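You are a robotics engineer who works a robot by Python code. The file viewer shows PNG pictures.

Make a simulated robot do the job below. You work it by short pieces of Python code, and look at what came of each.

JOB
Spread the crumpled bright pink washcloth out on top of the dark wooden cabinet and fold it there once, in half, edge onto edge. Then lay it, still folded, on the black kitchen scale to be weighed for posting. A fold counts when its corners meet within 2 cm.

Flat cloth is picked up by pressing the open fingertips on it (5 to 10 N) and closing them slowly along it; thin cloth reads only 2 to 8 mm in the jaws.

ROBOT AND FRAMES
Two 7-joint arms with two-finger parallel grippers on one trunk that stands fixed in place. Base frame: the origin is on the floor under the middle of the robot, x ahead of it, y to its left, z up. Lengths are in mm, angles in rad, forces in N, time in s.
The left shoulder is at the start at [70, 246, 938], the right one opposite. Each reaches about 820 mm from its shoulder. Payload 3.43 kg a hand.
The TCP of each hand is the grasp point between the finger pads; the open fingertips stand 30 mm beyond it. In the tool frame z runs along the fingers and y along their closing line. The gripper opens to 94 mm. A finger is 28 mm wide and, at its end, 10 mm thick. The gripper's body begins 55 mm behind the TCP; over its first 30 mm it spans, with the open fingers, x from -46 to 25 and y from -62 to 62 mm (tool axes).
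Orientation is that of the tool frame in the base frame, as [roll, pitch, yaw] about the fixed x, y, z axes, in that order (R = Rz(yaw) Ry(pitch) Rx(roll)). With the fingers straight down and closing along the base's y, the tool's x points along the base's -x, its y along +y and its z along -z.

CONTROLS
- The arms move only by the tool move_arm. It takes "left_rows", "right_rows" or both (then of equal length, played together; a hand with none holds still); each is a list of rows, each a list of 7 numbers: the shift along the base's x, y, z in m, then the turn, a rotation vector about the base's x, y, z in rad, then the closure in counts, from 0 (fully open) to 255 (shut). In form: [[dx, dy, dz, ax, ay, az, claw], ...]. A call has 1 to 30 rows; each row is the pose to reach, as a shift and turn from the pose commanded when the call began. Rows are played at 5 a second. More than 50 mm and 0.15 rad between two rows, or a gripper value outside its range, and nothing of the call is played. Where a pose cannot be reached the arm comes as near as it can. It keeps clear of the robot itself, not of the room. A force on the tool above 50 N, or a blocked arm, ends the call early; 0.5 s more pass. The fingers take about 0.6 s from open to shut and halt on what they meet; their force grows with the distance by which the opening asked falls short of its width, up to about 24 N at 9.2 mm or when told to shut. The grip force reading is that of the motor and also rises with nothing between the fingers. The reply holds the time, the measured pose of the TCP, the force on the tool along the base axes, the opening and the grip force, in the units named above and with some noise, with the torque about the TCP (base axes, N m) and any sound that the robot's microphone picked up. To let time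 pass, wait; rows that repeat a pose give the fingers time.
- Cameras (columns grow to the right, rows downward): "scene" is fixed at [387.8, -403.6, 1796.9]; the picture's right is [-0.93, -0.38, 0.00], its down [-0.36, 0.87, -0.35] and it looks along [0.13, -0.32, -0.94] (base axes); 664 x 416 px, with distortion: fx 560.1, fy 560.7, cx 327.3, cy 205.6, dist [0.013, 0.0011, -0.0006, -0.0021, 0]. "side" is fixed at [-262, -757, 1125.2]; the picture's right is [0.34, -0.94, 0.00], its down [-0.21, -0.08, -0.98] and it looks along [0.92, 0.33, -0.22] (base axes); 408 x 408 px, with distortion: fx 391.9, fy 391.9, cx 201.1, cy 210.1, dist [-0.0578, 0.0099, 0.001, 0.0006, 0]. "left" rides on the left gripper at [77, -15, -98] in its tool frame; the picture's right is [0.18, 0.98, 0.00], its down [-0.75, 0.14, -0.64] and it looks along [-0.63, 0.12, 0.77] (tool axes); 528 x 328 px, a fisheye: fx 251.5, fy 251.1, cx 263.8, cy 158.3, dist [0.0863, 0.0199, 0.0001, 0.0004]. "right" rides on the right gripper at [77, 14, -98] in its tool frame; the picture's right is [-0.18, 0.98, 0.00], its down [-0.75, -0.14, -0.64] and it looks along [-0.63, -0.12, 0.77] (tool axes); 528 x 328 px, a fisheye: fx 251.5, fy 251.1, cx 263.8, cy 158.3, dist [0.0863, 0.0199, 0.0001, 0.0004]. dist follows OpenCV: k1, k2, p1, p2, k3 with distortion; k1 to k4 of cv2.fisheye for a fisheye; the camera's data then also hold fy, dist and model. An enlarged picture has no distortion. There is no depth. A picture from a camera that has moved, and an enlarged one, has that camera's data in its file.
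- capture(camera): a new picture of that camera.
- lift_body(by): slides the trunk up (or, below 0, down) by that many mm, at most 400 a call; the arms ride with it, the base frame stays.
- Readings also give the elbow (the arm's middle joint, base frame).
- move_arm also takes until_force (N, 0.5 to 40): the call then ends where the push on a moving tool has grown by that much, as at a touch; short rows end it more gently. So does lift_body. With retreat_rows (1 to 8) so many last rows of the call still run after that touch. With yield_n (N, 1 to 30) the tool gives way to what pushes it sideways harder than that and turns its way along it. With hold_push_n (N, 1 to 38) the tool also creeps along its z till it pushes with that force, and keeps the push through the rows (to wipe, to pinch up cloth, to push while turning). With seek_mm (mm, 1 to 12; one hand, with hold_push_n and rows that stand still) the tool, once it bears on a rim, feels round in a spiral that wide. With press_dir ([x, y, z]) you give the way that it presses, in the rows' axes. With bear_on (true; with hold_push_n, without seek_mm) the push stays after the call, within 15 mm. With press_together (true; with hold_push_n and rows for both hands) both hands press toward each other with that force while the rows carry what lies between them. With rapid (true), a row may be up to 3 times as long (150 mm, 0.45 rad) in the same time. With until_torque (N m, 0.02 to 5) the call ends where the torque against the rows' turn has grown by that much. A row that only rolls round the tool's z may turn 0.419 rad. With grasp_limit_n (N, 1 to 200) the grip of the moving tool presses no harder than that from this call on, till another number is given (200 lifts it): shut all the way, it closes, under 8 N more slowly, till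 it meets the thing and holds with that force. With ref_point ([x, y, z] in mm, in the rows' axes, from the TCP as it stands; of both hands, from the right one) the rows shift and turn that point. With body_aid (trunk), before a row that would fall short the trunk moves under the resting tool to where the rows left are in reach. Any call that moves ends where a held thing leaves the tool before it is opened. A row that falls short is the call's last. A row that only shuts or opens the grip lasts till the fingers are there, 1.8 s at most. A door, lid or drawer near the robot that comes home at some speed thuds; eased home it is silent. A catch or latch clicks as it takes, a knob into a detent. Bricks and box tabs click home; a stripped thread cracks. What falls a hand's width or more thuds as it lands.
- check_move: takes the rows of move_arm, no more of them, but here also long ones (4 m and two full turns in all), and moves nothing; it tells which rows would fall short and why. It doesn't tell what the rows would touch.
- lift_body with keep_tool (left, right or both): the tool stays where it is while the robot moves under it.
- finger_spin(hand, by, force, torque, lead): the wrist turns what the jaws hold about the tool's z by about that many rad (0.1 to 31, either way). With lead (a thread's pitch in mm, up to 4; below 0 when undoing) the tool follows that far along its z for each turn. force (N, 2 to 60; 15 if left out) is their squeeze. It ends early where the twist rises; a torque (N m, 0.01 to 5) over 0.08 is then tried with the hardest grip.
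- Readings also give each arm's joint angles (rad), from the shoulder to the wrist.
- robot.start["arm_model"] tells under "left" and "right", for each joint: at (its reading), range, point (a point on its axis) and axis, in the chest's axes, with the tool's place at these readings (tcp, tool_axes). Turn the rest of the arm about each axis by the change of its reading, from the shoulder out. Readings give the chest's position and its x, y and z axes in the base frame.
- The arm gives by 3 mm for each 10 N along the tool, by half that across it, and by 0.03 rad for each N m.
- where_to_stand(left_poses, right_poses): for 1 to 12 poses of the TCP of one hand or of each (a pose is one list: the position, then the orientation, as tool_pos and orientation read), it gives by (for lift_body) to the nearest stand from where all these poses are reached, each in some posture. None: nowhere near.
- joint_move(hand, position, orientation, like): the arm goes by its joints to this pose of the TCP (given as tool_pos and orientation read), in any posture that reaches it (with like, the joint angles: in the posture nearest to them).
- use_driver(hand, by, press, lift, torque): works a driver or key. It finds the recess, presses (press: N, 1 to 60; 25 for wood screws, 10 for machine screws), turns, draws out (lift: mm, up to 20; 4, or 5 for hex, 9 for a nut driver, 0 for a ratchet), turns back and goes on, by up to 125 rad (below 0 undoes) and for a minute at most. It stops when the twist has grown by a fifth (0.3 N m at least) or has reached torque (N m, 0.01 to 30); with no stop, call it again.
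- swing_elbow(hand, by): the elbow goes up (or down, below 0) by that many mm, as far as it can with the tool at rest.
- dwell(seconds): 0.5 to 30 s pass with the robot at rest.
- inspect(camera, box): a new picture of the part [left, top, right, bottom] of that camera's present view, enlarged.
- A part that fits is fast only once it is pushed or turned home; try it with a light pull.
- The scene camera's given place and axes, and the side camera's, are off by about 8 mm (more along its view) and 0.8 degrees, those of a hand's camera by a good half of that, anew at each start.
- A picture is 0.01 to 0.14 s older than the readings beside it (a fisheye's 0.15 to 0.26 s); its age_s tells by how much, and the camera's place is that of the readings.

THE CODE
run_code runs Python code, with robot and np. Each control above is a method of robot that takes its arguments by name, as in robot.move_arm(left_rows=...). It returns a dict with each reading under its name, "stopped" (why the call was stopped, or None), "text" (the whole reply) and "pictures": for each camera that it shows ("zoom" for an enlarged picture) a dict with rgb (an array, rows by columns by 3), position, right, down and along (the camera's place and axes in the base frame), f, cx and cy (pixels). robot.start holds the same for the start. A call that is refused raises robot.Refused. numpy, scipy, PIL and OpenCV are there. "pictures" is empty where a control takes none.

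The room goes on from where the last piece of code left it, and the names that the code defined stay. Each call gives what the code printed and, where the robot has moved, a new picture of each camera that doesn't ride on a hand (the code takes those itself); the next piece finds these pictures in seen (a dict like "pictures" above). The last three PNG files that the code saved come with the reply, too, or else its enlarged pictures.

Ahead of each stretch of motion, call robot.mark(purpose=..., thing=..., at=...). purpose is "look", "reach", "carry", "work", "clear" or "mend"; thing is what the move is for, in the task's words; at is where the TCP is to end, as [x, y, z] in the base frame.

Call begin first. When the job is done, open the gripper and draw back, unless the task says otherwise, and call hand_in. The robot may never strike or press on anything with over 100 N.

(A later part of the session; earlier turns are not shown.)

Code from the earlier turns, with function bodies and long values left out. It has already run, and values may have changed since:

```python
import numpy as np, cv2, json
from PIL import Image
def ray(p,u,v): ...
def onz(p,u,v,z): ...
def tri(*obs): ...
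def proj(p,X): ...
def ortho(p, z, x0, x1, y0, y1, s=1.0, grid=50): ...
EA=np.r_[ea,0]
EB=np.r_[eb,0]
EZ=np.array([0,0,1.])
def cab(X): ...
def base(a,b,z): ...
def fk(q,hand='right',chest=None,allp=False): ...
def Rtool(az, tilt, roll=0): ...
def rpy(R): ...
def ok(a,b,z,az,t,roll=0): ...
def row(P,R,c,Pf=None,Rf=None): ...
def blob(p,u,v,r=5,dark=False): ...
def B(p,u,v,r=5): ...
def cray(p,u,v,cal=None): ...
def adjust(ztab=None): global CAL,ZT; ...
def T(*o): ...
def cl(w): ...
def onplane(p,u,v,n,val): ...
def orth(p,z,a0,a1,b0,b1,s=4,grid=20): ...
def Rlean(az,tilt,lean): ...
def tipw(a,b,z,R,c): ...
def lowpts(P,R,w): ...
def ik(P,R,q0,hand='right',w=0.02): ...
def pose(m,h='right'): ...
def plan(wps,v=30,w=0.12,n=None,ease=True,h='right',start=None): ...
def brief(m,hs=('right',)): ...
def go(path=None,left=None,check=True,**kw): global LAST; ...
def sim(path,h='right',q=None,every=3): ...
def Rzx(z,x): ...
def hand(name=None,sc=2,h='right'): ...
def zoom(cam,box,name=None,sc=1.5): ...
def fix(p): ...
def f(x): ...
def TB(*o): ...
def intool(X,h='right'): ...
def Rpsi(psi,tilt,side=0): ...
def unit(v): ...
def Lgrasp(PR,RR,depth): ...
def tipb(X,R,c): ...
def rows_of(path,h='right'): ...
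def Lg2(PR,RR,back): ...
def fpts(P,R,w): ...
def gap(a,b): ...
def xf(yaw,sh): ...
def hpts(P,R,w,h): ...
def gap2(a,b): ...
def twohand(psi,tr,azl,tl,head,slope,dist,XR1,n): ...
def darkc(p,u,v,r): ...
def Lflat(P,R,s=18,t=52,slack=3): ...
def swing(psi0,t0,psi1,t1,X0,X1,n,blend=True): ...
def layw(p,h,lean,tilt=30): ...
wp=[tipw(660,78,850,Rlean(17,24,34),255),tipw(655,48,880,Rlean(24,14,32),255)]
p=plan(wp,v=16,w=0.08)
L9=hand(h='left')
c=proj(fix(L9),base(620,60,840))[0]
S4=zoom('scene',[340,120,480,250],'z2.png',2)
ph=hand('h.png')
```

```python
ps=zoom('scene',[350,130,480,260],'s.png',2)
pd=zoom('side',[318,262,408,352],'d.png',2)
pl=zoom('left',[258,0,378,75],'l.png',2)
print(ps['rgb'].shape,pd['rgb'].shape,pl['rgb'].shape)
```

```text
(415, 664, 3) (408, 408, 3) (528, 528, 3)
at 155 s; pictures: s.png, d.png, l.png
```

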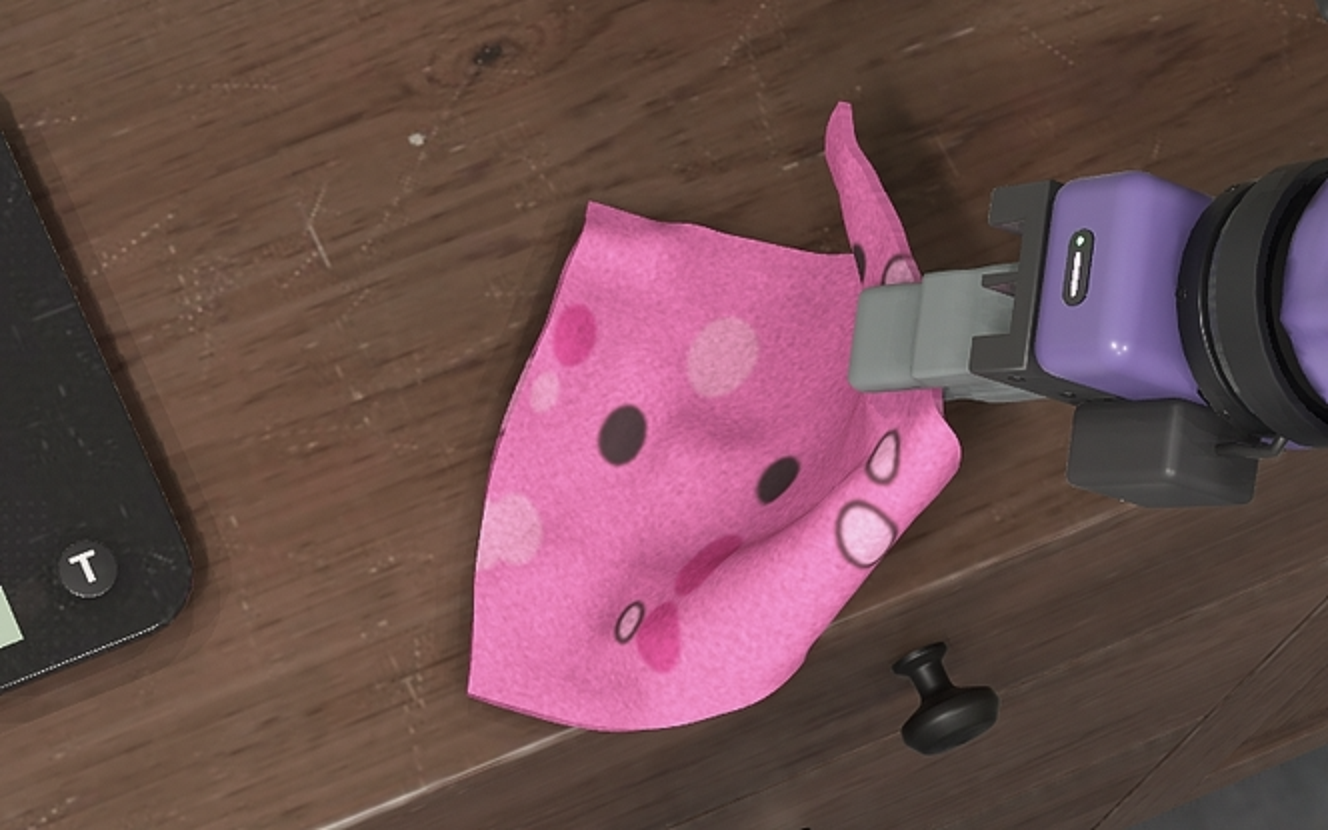

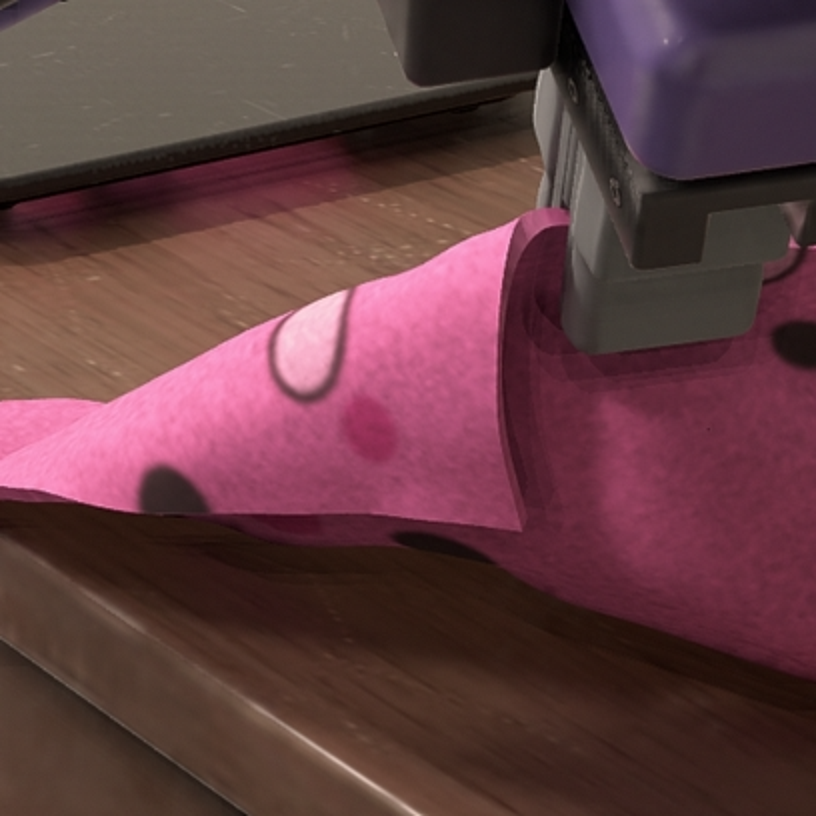

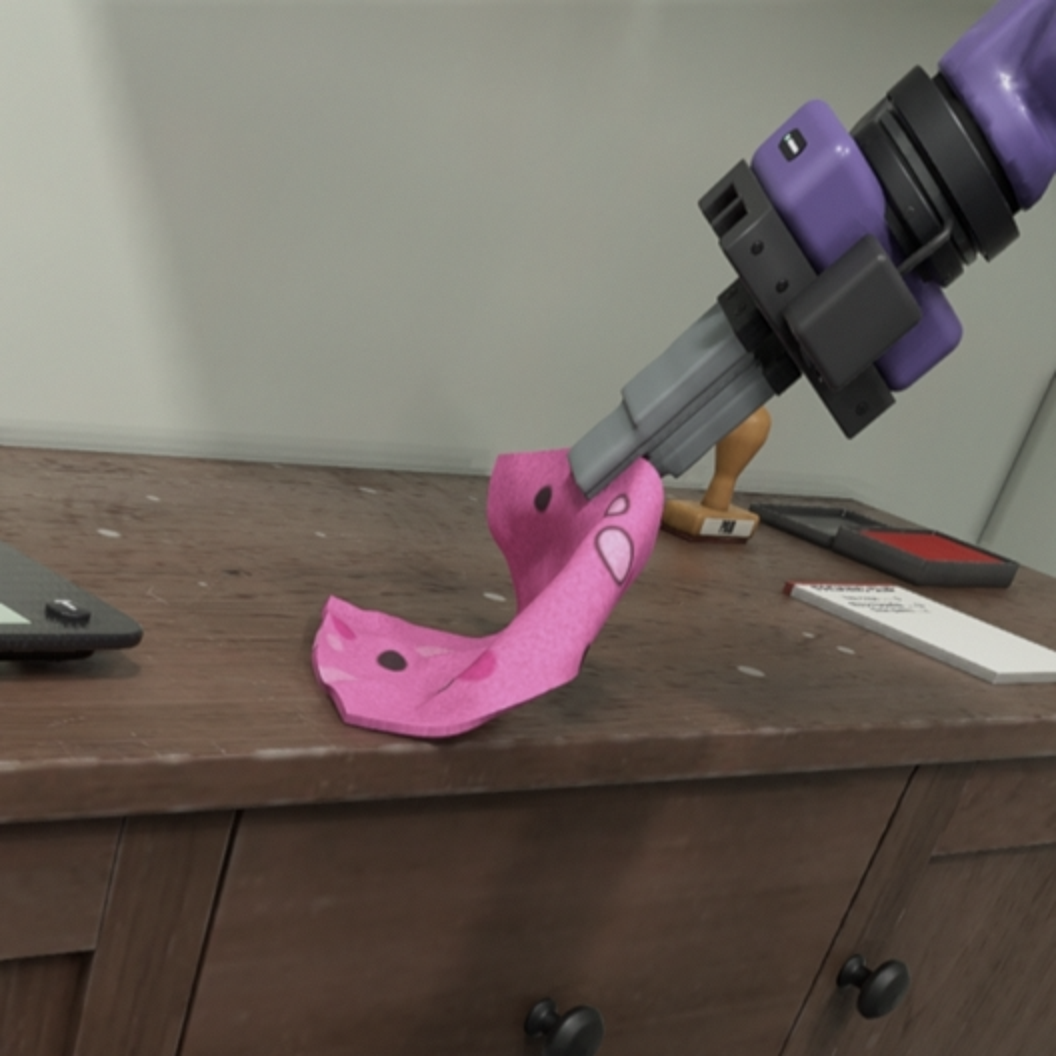

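```python
print('FL side+hand',T((pd,261,265),(ph,318,144.5)))
print('FL side+left',T((pd,261,265),(pl,288.5,339)))
print('near-left',T((ps,235,346),(pl,173,359)))
print('far-left',T((ps,295,101),(pl,165.5,298.5)))
print('far-right',T((ps,422,51),(pl,249,227)))
print('bend',T((ps,401,330),(pl,288.5,339)))
print('top ridge',T((ps,478,222),(pl,328,240)))
print('black dot',T((ps,311,217),(pl,196,330)))
P,R=pose(LAST,'right');print(cab(P),cab(P+30*R[:,2]))
for k in range(3): print([round(R[:,k]@e,2) for e in (EA,EB,EZ)])
im=orth(ps,799,500,760,-40,220);Image.fromarray(im).save('o.png')
```

```text
FL side+hand (array([660.9,  19.6, 842.3]), [1.2, 1.2])
FL side+left (array([651.7,  28. , 821. ]), [13.2, 13.2])
near-left (array([525.8,  19.8, 795.6]), [1.3, 1.3])
far-left (array([622.3, 148.2, 800.4]), [0.3, 0.3])
far-right (array([681.4, 126.7, 867.2]), [2.5, 2.5])
bend (array([612.5, -12.8, 821.8]), [1.1, 1.1])
top ridge (array([656.5,  15.4, 886.8]), [3.7, 3.7])
black dot (array([600.1,  76.7, 797.5]), [1.3, 1.3])
[665.9  35.2 904.8] [654.9  48.4 880.2]
[np.float64(0.51), np.float64(0.83), np.float64(0.22)]
[np.float64(0.78), np.float64(-0.34), np.float64(-0.53)]
[np.float64(-0.37), np.float64(0.44), np.float64(-0.82)]
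at 155 s; pictures: o.png
```

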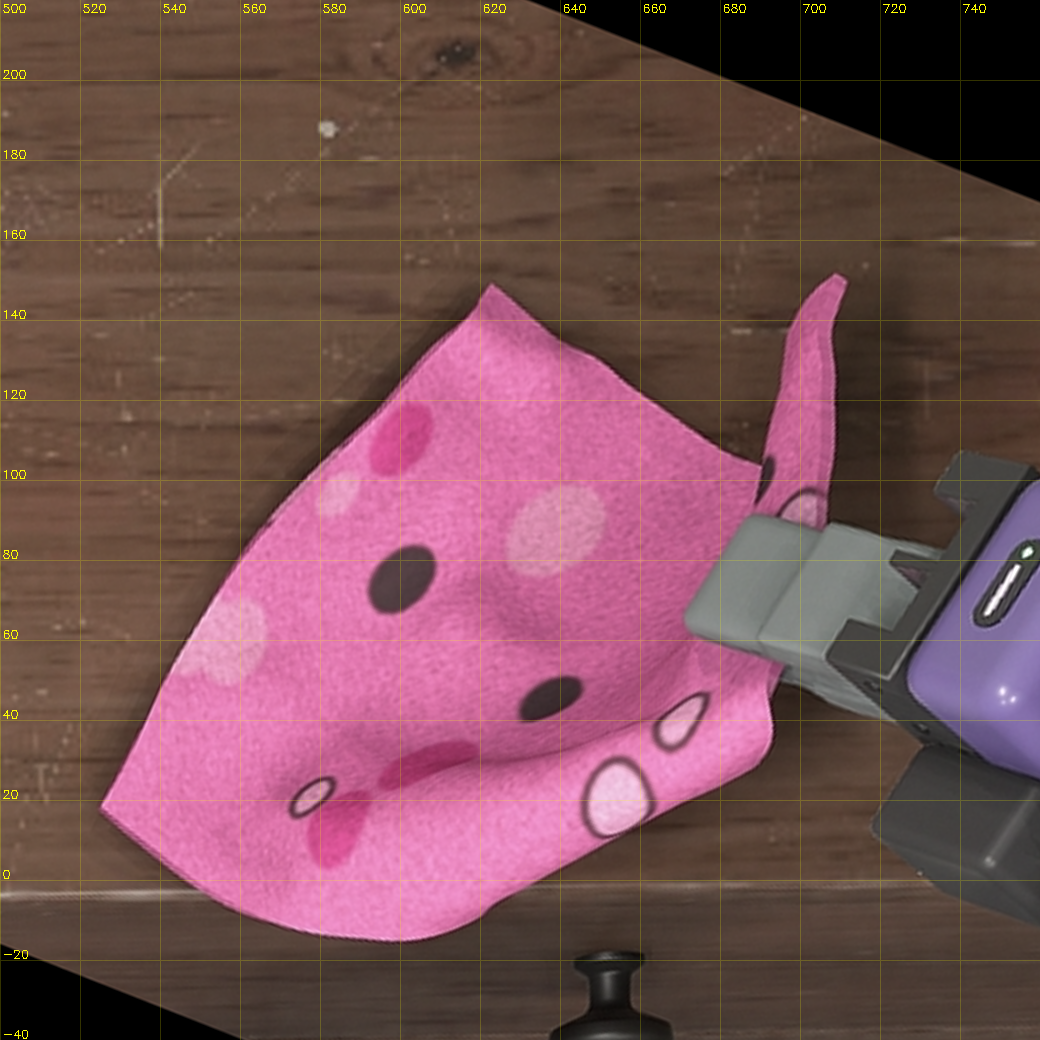

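```python
wps=[tipw(632,63,914,Rlean(26,21,12),255),tipw(592,94,948,Rlean(26,30,-8),255),tipw(532,138,960,Rlean(25,38,-12),255)]
pa=plan(wps,v=28,w=0.12)
print(len(pa)); print(robot.check_move(right_rows=rows_of(pa,'right'))['text'])
for P,R,c in pa: print(np.round(cab(P+30*R[:,2])), round(np.linalg.norm(cab(P-190*R[:,2])-np.array([434,-560,939]))))
```

```text
11
every row is in reach
[652.  50. 887.] 604
[647.  53. 895.] 600
[640.  57. 904.] 598
[632.  63. 914.] 597
[623.  70. 924.] 597
[611.  79. 936.] 600
[598.  89. 945.] 604
[582. 101. 951.] 607
[565. 114. 955.] 611
[548. 126. 958.] 616
[532. 138. 960.] 621
at 155 s; pictures: scene, side
```

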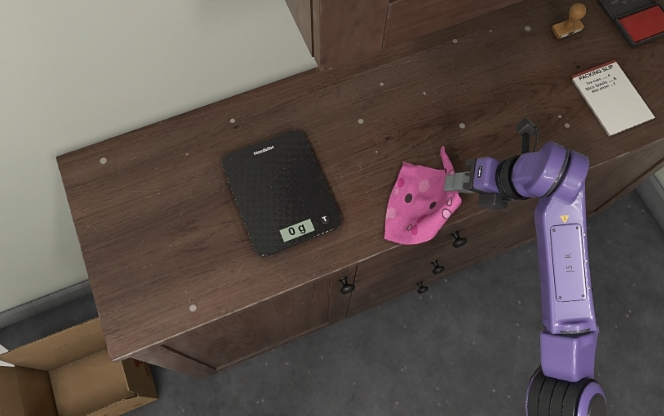

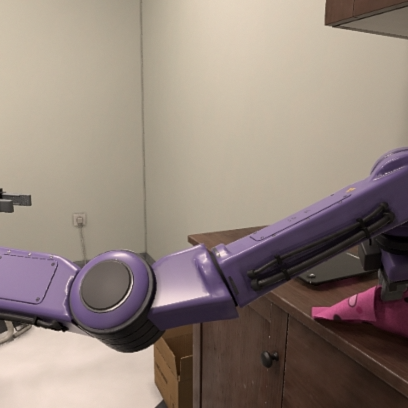

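```python
wps[-1]=tipw(533,136,960,Rlean(25,39,-12),255)
pa=plan(wps,v=26,w=0.12)
robot.mark(purpose='mend',thing='pink washcloth: lift it back from the front edge to spread it fully on the cabinet',at=[float(x) for x in pa[-1][0]])
m=go(pa)
ps=zoom('scene',[320,110,460,240],'s.png',1.5)
ph=hand('h.png')
pl=zoom('left',[248,0,358,75],'l.png',1.6)
```

```text
right t 158.1 tcp [ 480.3 -796.   984.6] cab [522.8 119.5 984.6] F [ 0.5 -1.  -0.4] w 2.5 gf 24.2 q [-0.986, 2.046, -1.862, 0.651, 0.389, 1.803, 0.012] elbow [209.3, -490.4, 1018.6]
chest 941.7
at 160 s; pictures: scene, side, s.png, h.png, l.png
```

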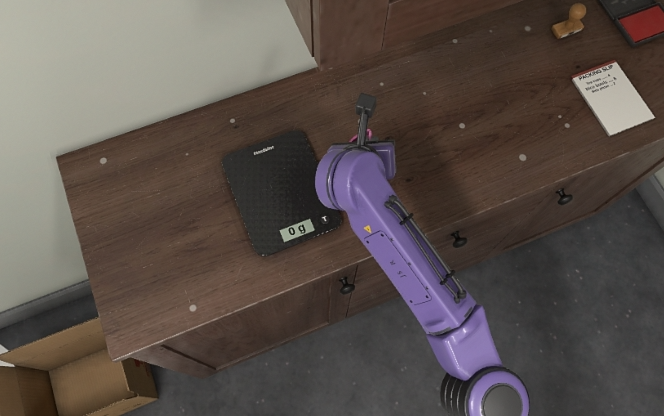

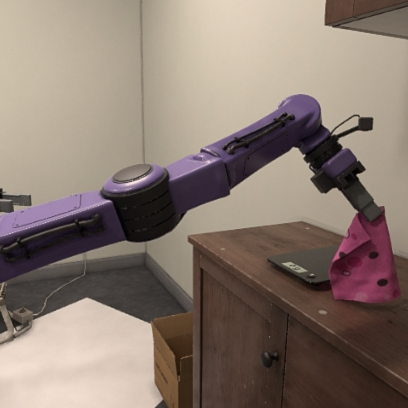

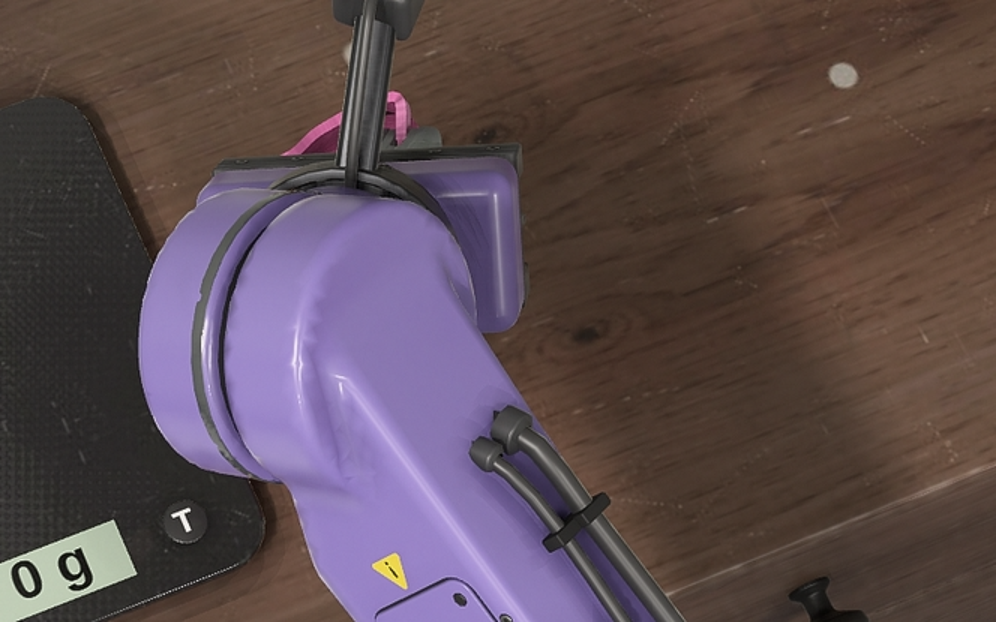

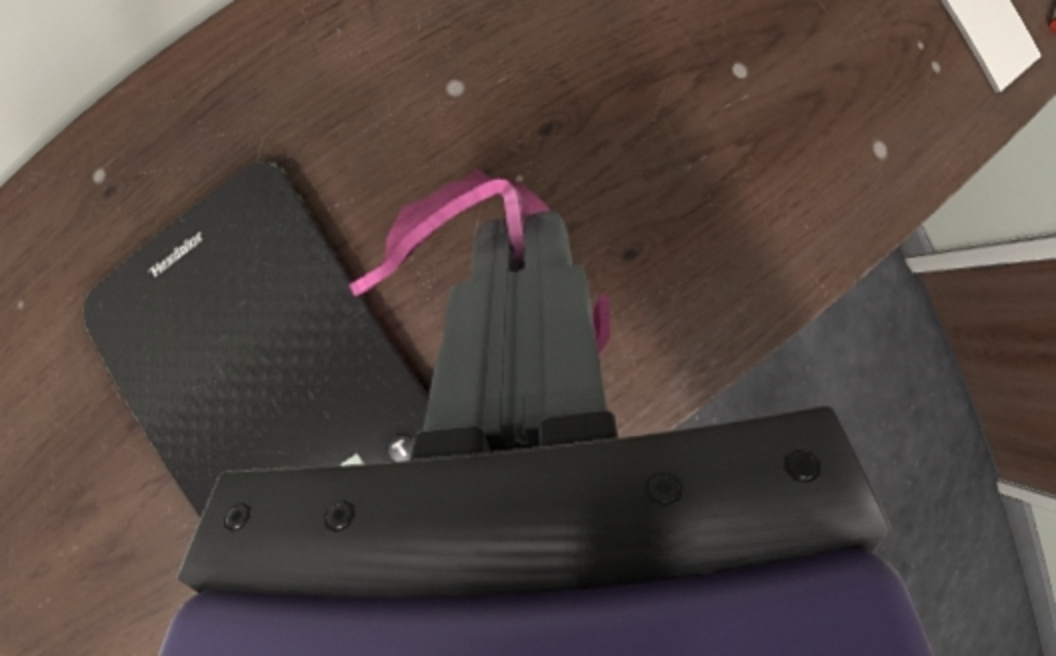

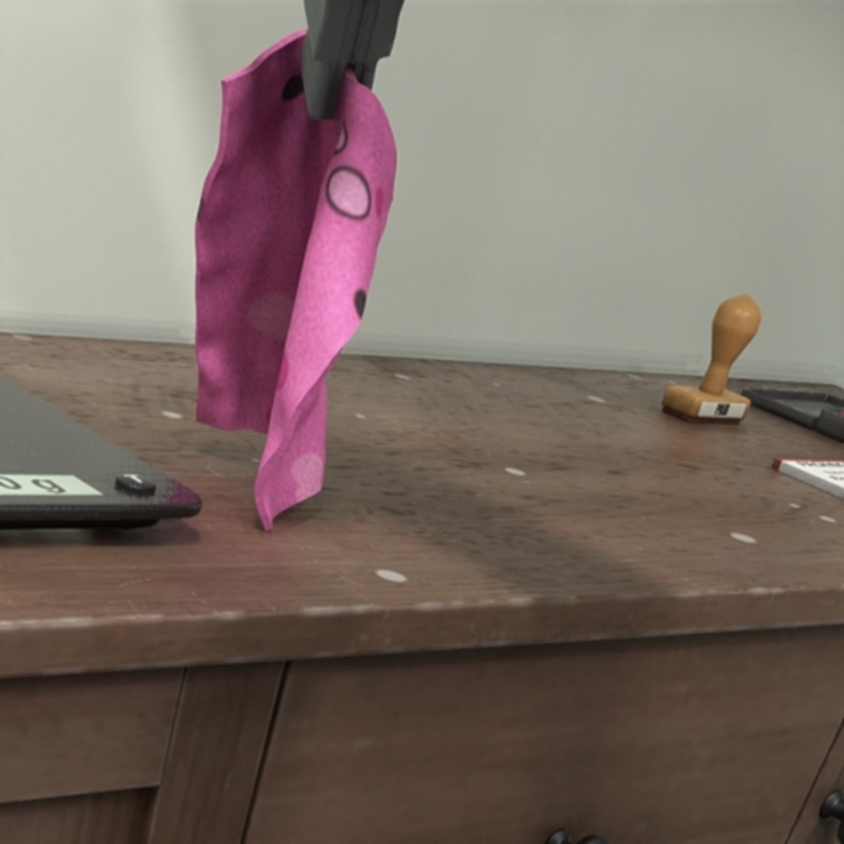

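```python
pd=zoom('side',[303,200,408,315],'d.png',2)
```

```text
at 162 s; pictures: d.png
```

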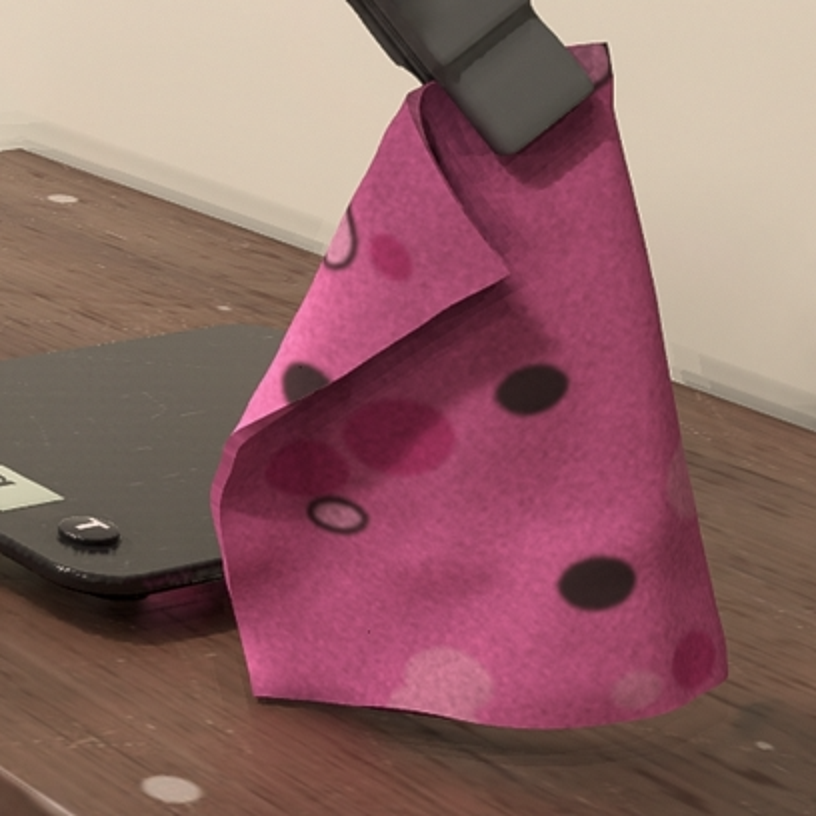

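```python
print('near-left',T((pd,127.5,348),(pl,267/1.6,529/1.6)), cab(onplane(pd,127.5,348,'z',798)), cab(onplane(pl,267/1.6,529/1.6,'z',798)))
print('FL',T((pd,254,137),(ph,302,148)))
print('far-right',T((pl,223/1.6,80/1.6),(ph,177,145)))
print('pale dot',T((pd,222,343),(pl,307/1.6,478/1.6)))
print('bend',T((pd,116,217),(pl,330/1.6,365/1.6)))
print('black on flap',T((pd,152,190),(pl,361/1.6,302/1.6)))
print('ring',T((pd,169,118),(pl,360/1.6,200/1.6)))
```

```text
near-left (array([507.5,  85.7, 796. ]), [1.0, 1.0]) [-111.4 -491.7  798. ] [-100.1 -492.7  798. ]
FL (array([556.4, 109.6, 927.1]), [0.9, 0.9])
far-right (array([486.9, 155.8, 950.8]), [1.6, 1.6])
pale dot (array([546.8, 111.4, 810.7]), [1.5, 1.5])
bend (array([506.7,  70.1, 870.7]), [3.2, 3.2])
black on flap (array([523. ,  77.6, 891.7]), [1.4, 1.4])
ring (array([518.8,  88.9, 926.8]), [2.3, 2.3])
at 162 s; pictures: none, as the robot has not moved
```

```python
wps=[tipw(520,156,966,Rlean(40,32,22),255),tipw(538,142,944,Rlean(44,28,32),255),tipw(568,118,911,Rlean(46,24,38),255),tipw(604,84,875,Rlean(46,20,42),255)]
pa=plan(wps,v=16,w=0.11)
print(len(pa)); print(robot.check_move(right_rows=rows_of(pa,'right'))['text'])
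for P,R,c in pa: print(np.round(cab(P+30*R[:,2])), round(np.linalg.norm(cab(P-190*R[:,2])-np.array([434,-560,939]))))
sim(pa)
```

```text
17
every row is in reach
[531. 141. 962.] 620
[529. 146. 963.] 624
[527. 150. 964.] 626
[525. 152. 965.] 626
[523. 154. 965.] 625
[521. 155. 966.] 622
[520. 156. 966.] 618
[528. 150. 956.] 605
[539. 141. 943.] 590
[548. 134. 932.] 581
[558. 126. 922.] 573
[567. 119. 912.] 566
[575. 111. 903.] 560
[584. 104. 895.] 555
[591.  97. 888.] 550
[598.  90. 881.] 546
[604.  84. 875.] 543
0 [ 487. -798.  985.] [-1.02  2.11 -1.86  0.49  0.5   1.72  0.05] dq 0.16 e 0.0 elbow [ 223. -480. 1023.]
3 [ 496. -804.  989.] [-1.03  2.19 -1.84  0.29  0.71  1.6   0.19] dq 0.06 e 0.0 elbow [ 238. -467. 1031.]
6 [ 497. -805.  989.] [-0.96  2.01 -1.82  0.54  0.78  1.55  0.5 ] dq 0.11 e 0.0 elbow [ 197. -496. 1019.]
9 [ 457. -811.  954.] [-0.89  1.66 -1.79  0.96  0.8   1.48  0.72] dq 0.08 e 0.0 elbow [ 118. -532.  969.]
12 [ 420. -815.  925.] [-0.88  1.47 -1.77  1.13  0.84  1.44  0.73] dq 0.06 e 0.0 elbow [  74. -538.  934.]
15 [ 388. -816.  902.] [-0.86  1.33 -1.75  1.22  0.89  1.42  0.68] dq 0.04 e 0.0 elbow [  43. -535.  909.]
16 [ 379. -816.  896.] [-0.86  1.3  -1.74  1.24  0.91  1.42  0.67] dq 0.04 e 0.0 elbow [  36. -533.  903.]
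at 162 s; pictures: scene, side
```

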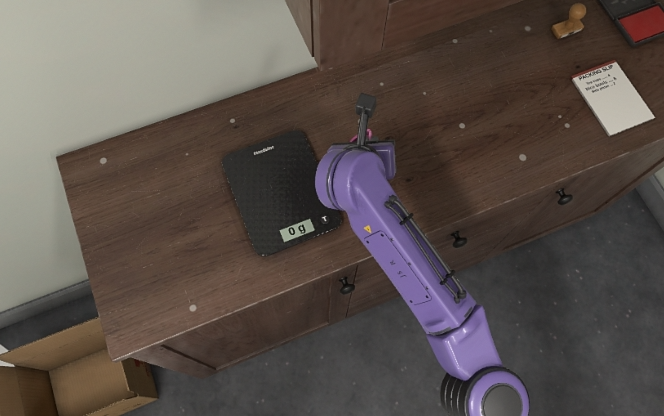

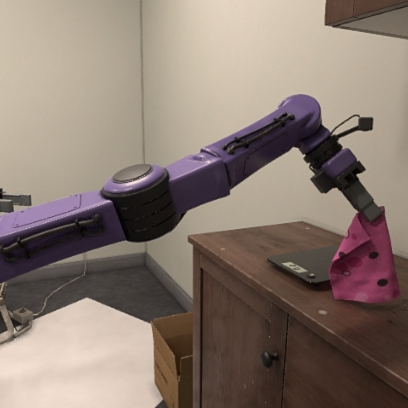

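```python
wps=[tipw(529,141,963,Rlean(33,37,7),255),tipw(520,155,966,Rlean(40,33,23),255),tipw(538,142,944,Rlean(44,28,33),255),tipw(568,118,911,Rlean(46,24,38),255),tipw(604,84,875,Rlean(46,20,42),255)]
pa=plan(wps,v=16,w=0.125)
print(len(pa),max(np.linalg.norm(cab(P-190*R[:,2])-np.array([434,-560,939])) for P,R,c in pa))
robot.mark(purpose='work',thing='pink washcloth: lay it out on the cabinet top',at=[float(x) for x in pa[-1][0]])
m=go(pa)
ps=zoom('scene',[330,115,460,245],'s.png',2)
pd=zoom('side',[308,250,408,350],'d.png',2)
pl=zoom('left',[258,0,358,75],'l.png',1.6)
ph=hand()
```

```text
16 614.715682246679
right t 165.4 tcp [ 377.7 -814.8  895.5] cab [609.5  61.5 895.5] F [-0.4 -0.5 -0.2] w 2.5 gf 24.1 q [-0.777, 1.278, -1.773, 1.281, 0.84, 1.464, 0.653] elbow [33.8, -534.4, 896.2]
chest 939.6
at 166 s; pictures: scene, side, s.png, d.png, l.png
```

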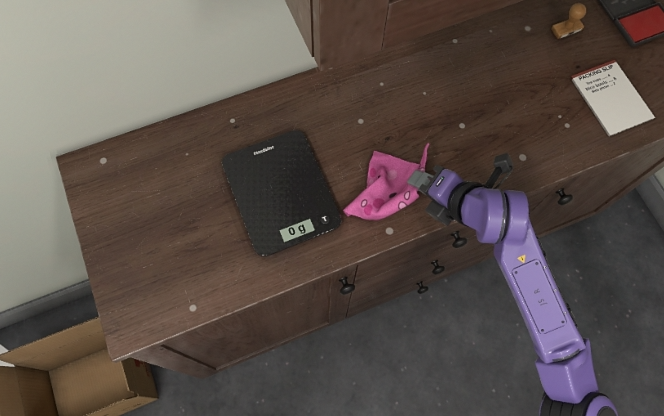

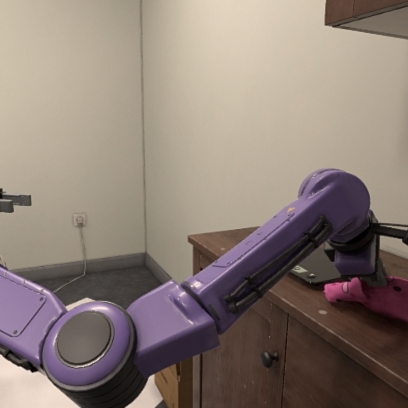

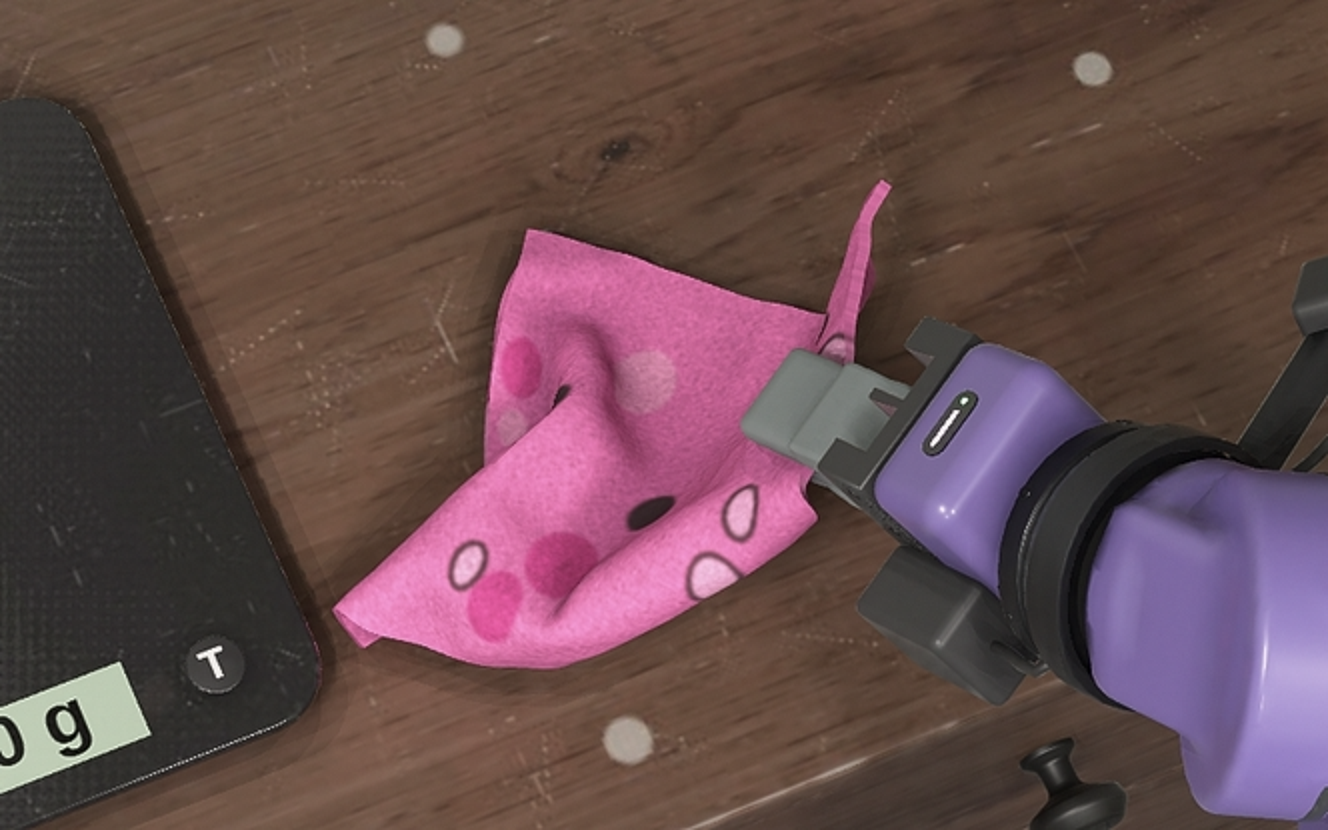

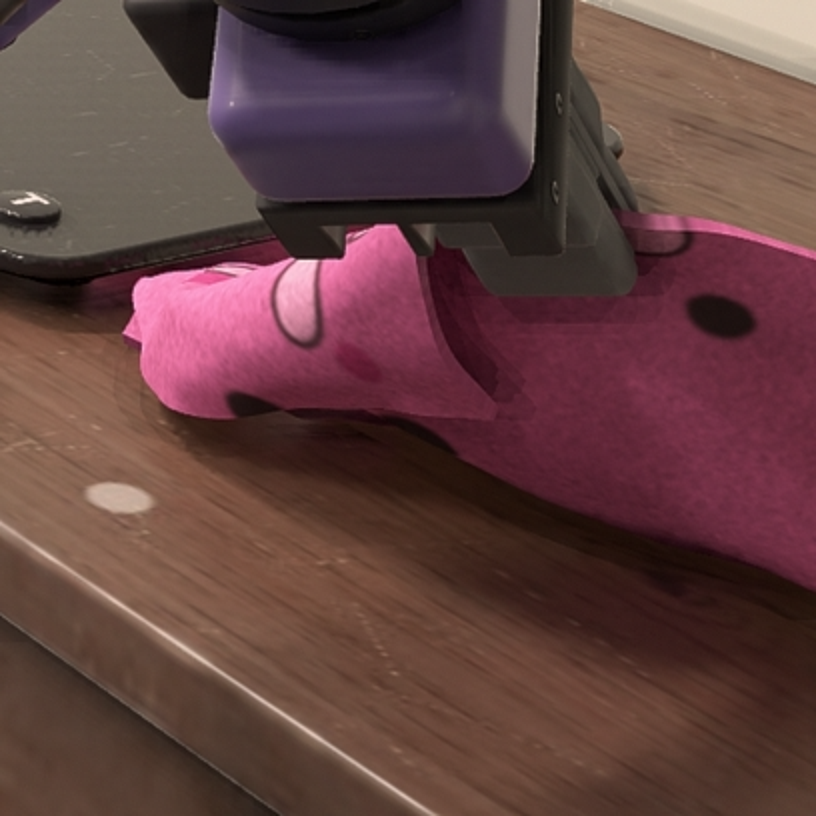

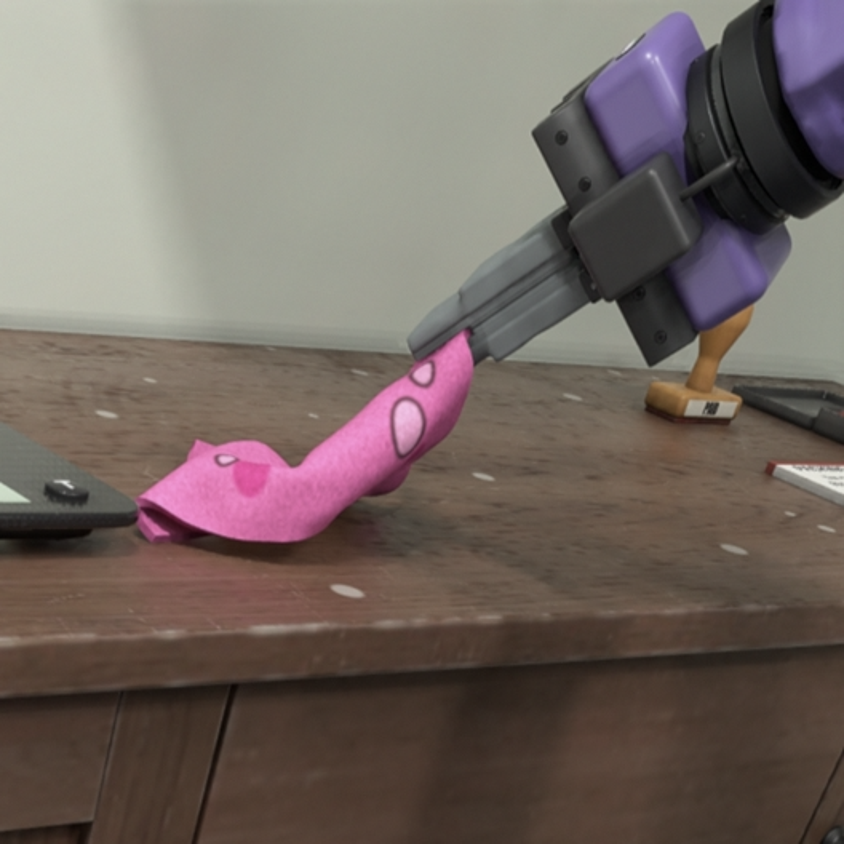

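```python
pl2=zoom('left',[270,35,325,75],'l.png',2)
im=orth(ps,799,440,700,-10,240);Image.fromarray(im).save('o.png')
hand('h.png')
print('ridge end',T((ps,166.5,305),(pl,139/1.6,497/1.6)))
print('corner',T((ps,183,323),(pl,150/1.6,541/1.6)))
print('far-left',T((ps,264,115),(pl,196/1.6,440/1.6)))
print('ring',T((ps,234,282),(pl,226/1.6,460/1.6)))
print('FL',T((pd,247,208),(ph,302,148)))
```

```text
ridge end (array([473.2,  94.5, 808.4]), [0.3, 0.3])
corner (array([479.1,  86.3, 793.5]), [2.0, 2.0])
far-left (array([576.4, 189.8, 802.7]), [0.6, 0.6])
ring (array([511.4,  89. , 824.4]), [1.7, 1.7])
FL (array([596.7,  66.9, 841.5]), [8.1, 8.1])
at 166 s; pictures: l.png, o.png, h.png
```

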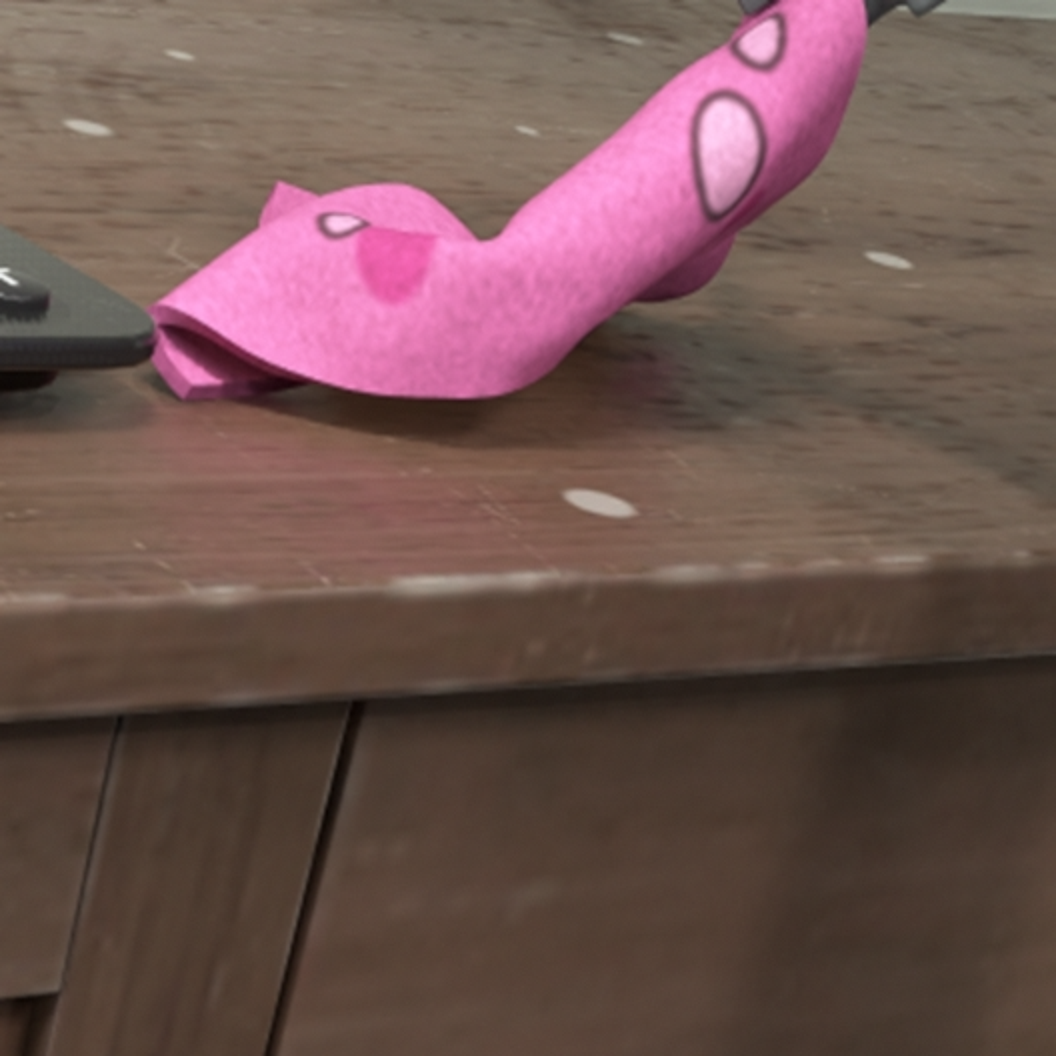

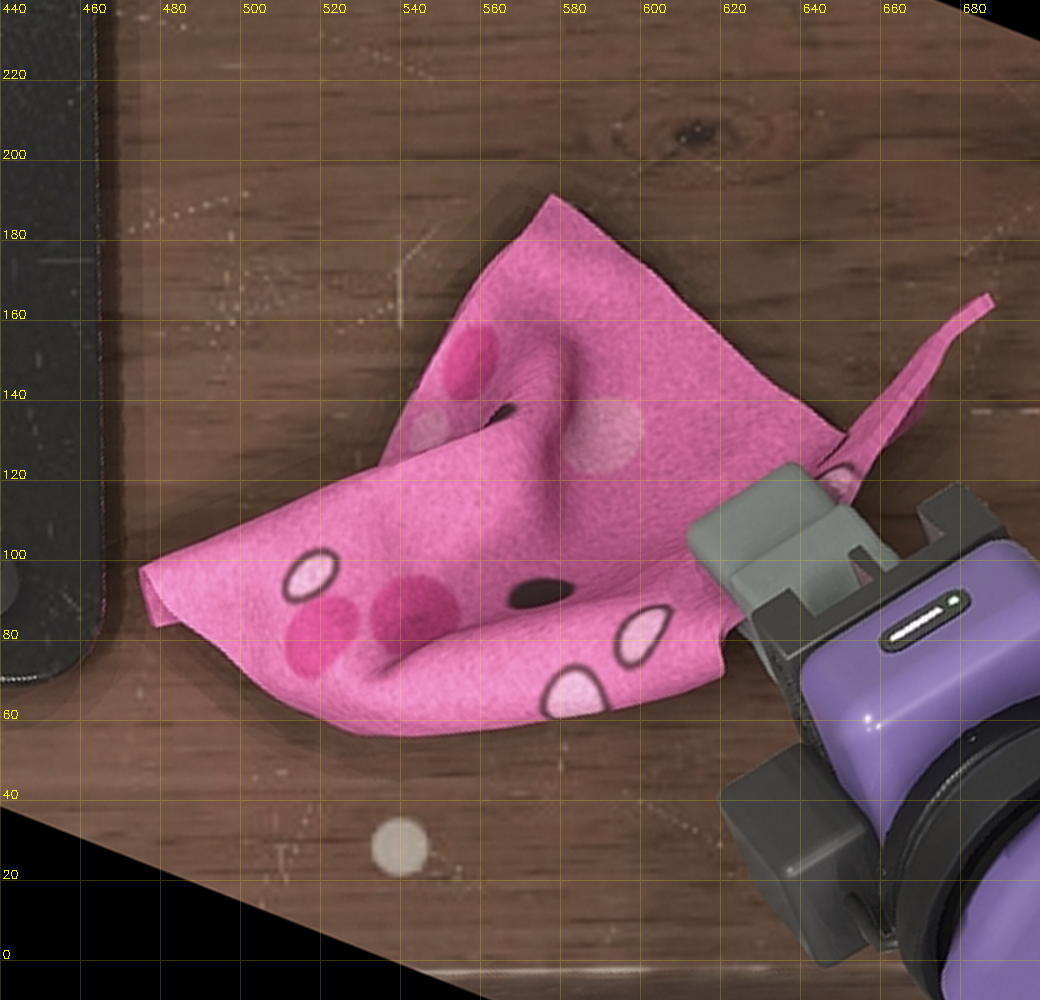

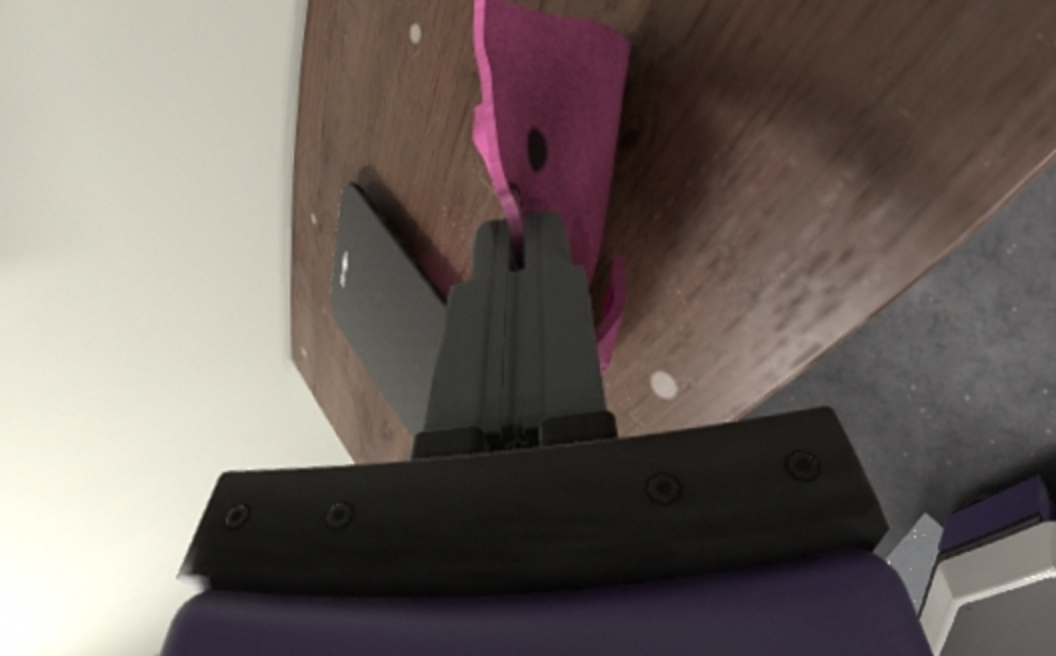

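```python
wps=[tipw(636,74,878,Rlean(36,19,42),255),tipw(668,63,872,Rlean(28,18,42),255)]
pa=plan(wps,v=15,w=0.1)
print(len(pa),max(np.linalg.norm(cab(P-190*R[:,2])-np.array([434,-560,939])) for P,R,c in pa))
robot.mark(purpose='work',thing='pink washcloth: draw it out flat on the cabinet top',at=[float(x) for x in pa[-1][0]])
m=go(pa)
ps=zoom('scene',[335,115,465,245],None)
im=orth(ps,799,470,740,-10,220);Image.fromarray(im).save('o.png')
pd=zoom('side',[318,260,408,350],'d.png',2)
pl=zoom('left',[268,10,358,75],'l.png',1.6)
ph=hand()
```

```text
6 600.9330911174721
right t 168.3 tcp [ 315.2 -853.1  894.1] cab [681.   45.4 894.1] F [0.4 0.9 0.4] w 2.5 gf 23.8 q [-0.768, 1.372, -1.63, 0.834, 0.99, 1.726, -0.115] elbow [54.5, -537.4, 917.6]
chest 939.6
at 168 s; pictures: scene, side, o.png, d.png, l.png
```

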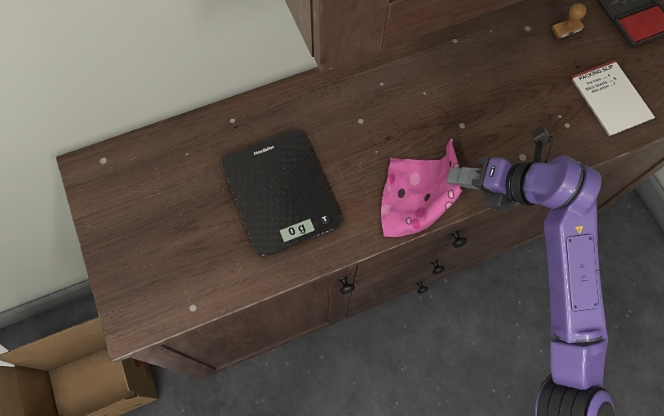

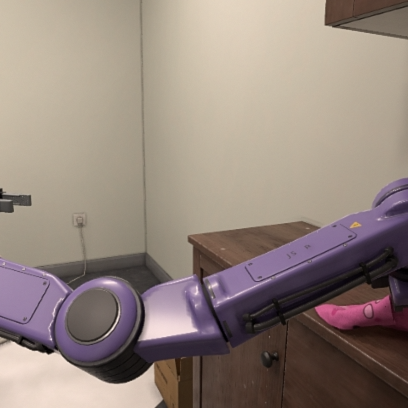

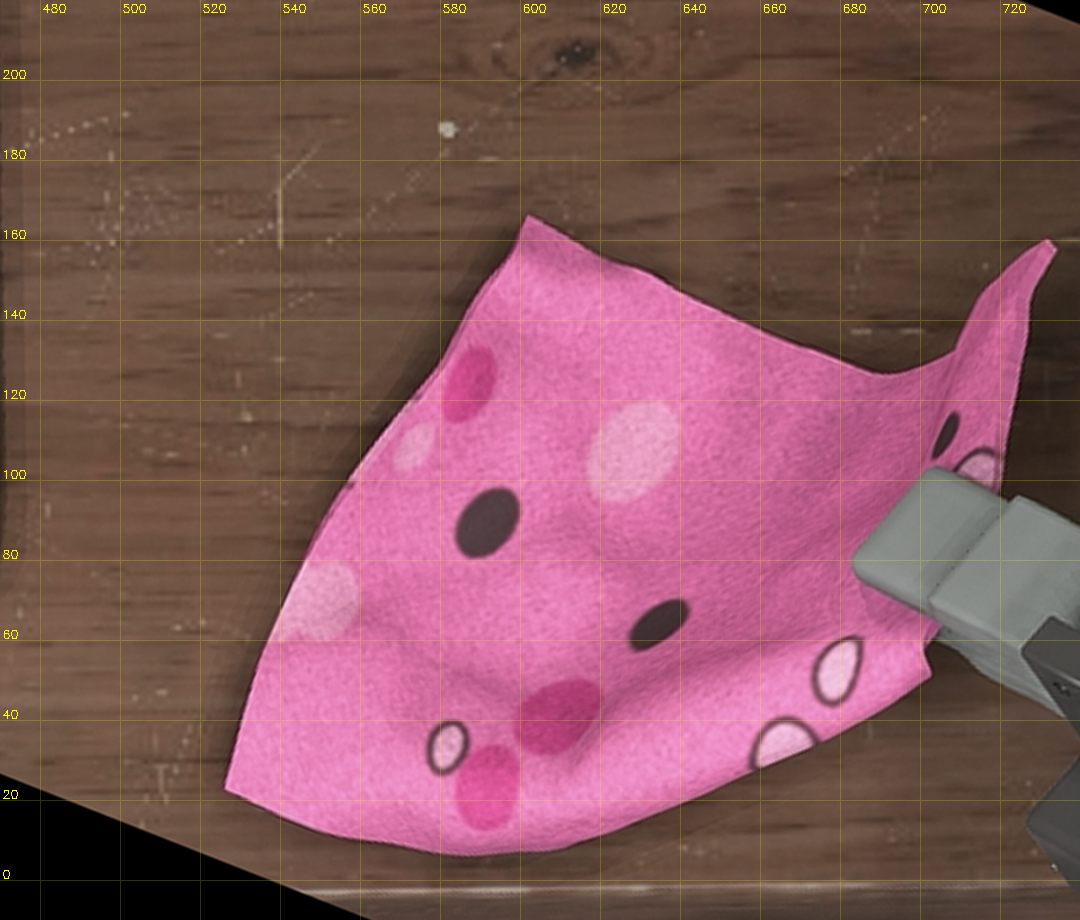

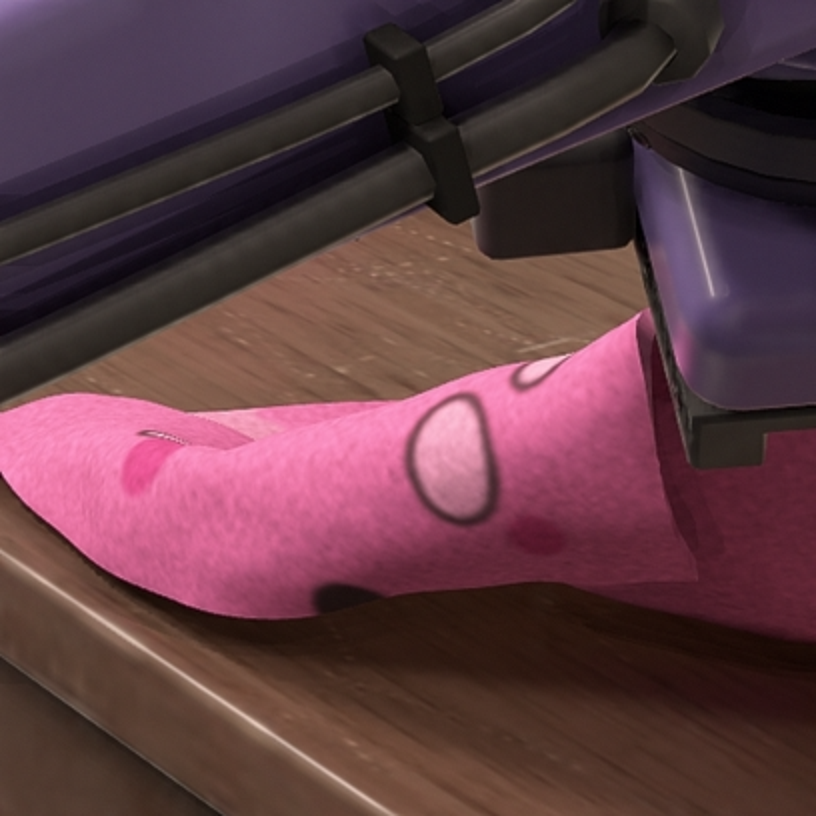

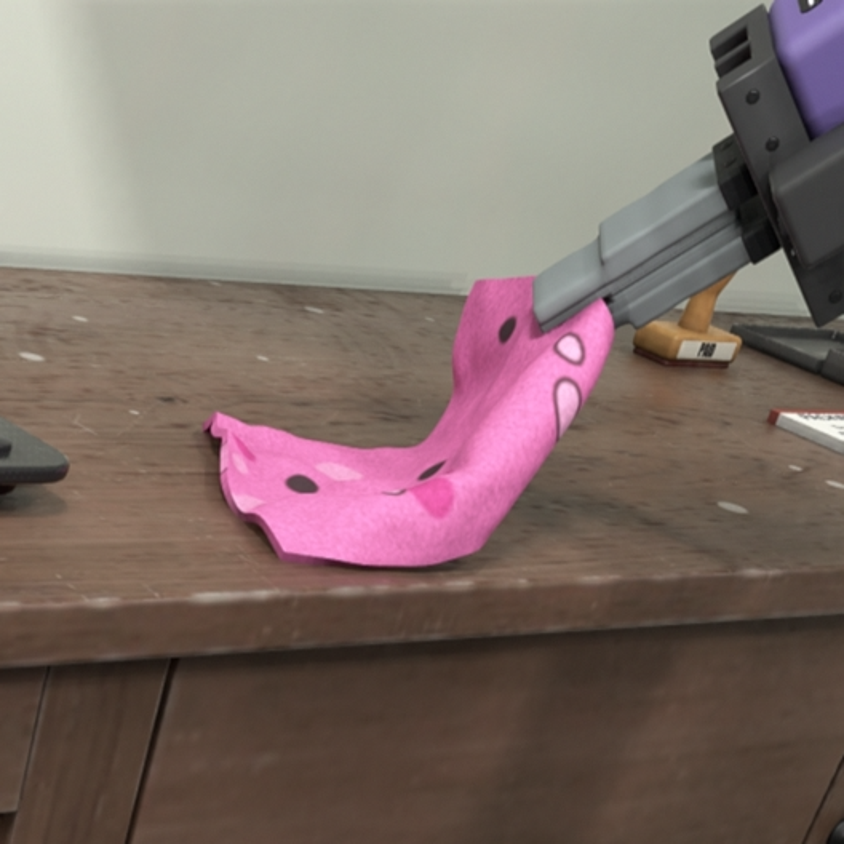

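```python
ph=hand('h.png')
pz=zoom('right',[270,90,350,210],'z.png',1.5)
pd2=zoom('side',[348,280,408,340],'d.png',2)
```

```text
at 168 s; pictures: h.png, z.png, d.png
```

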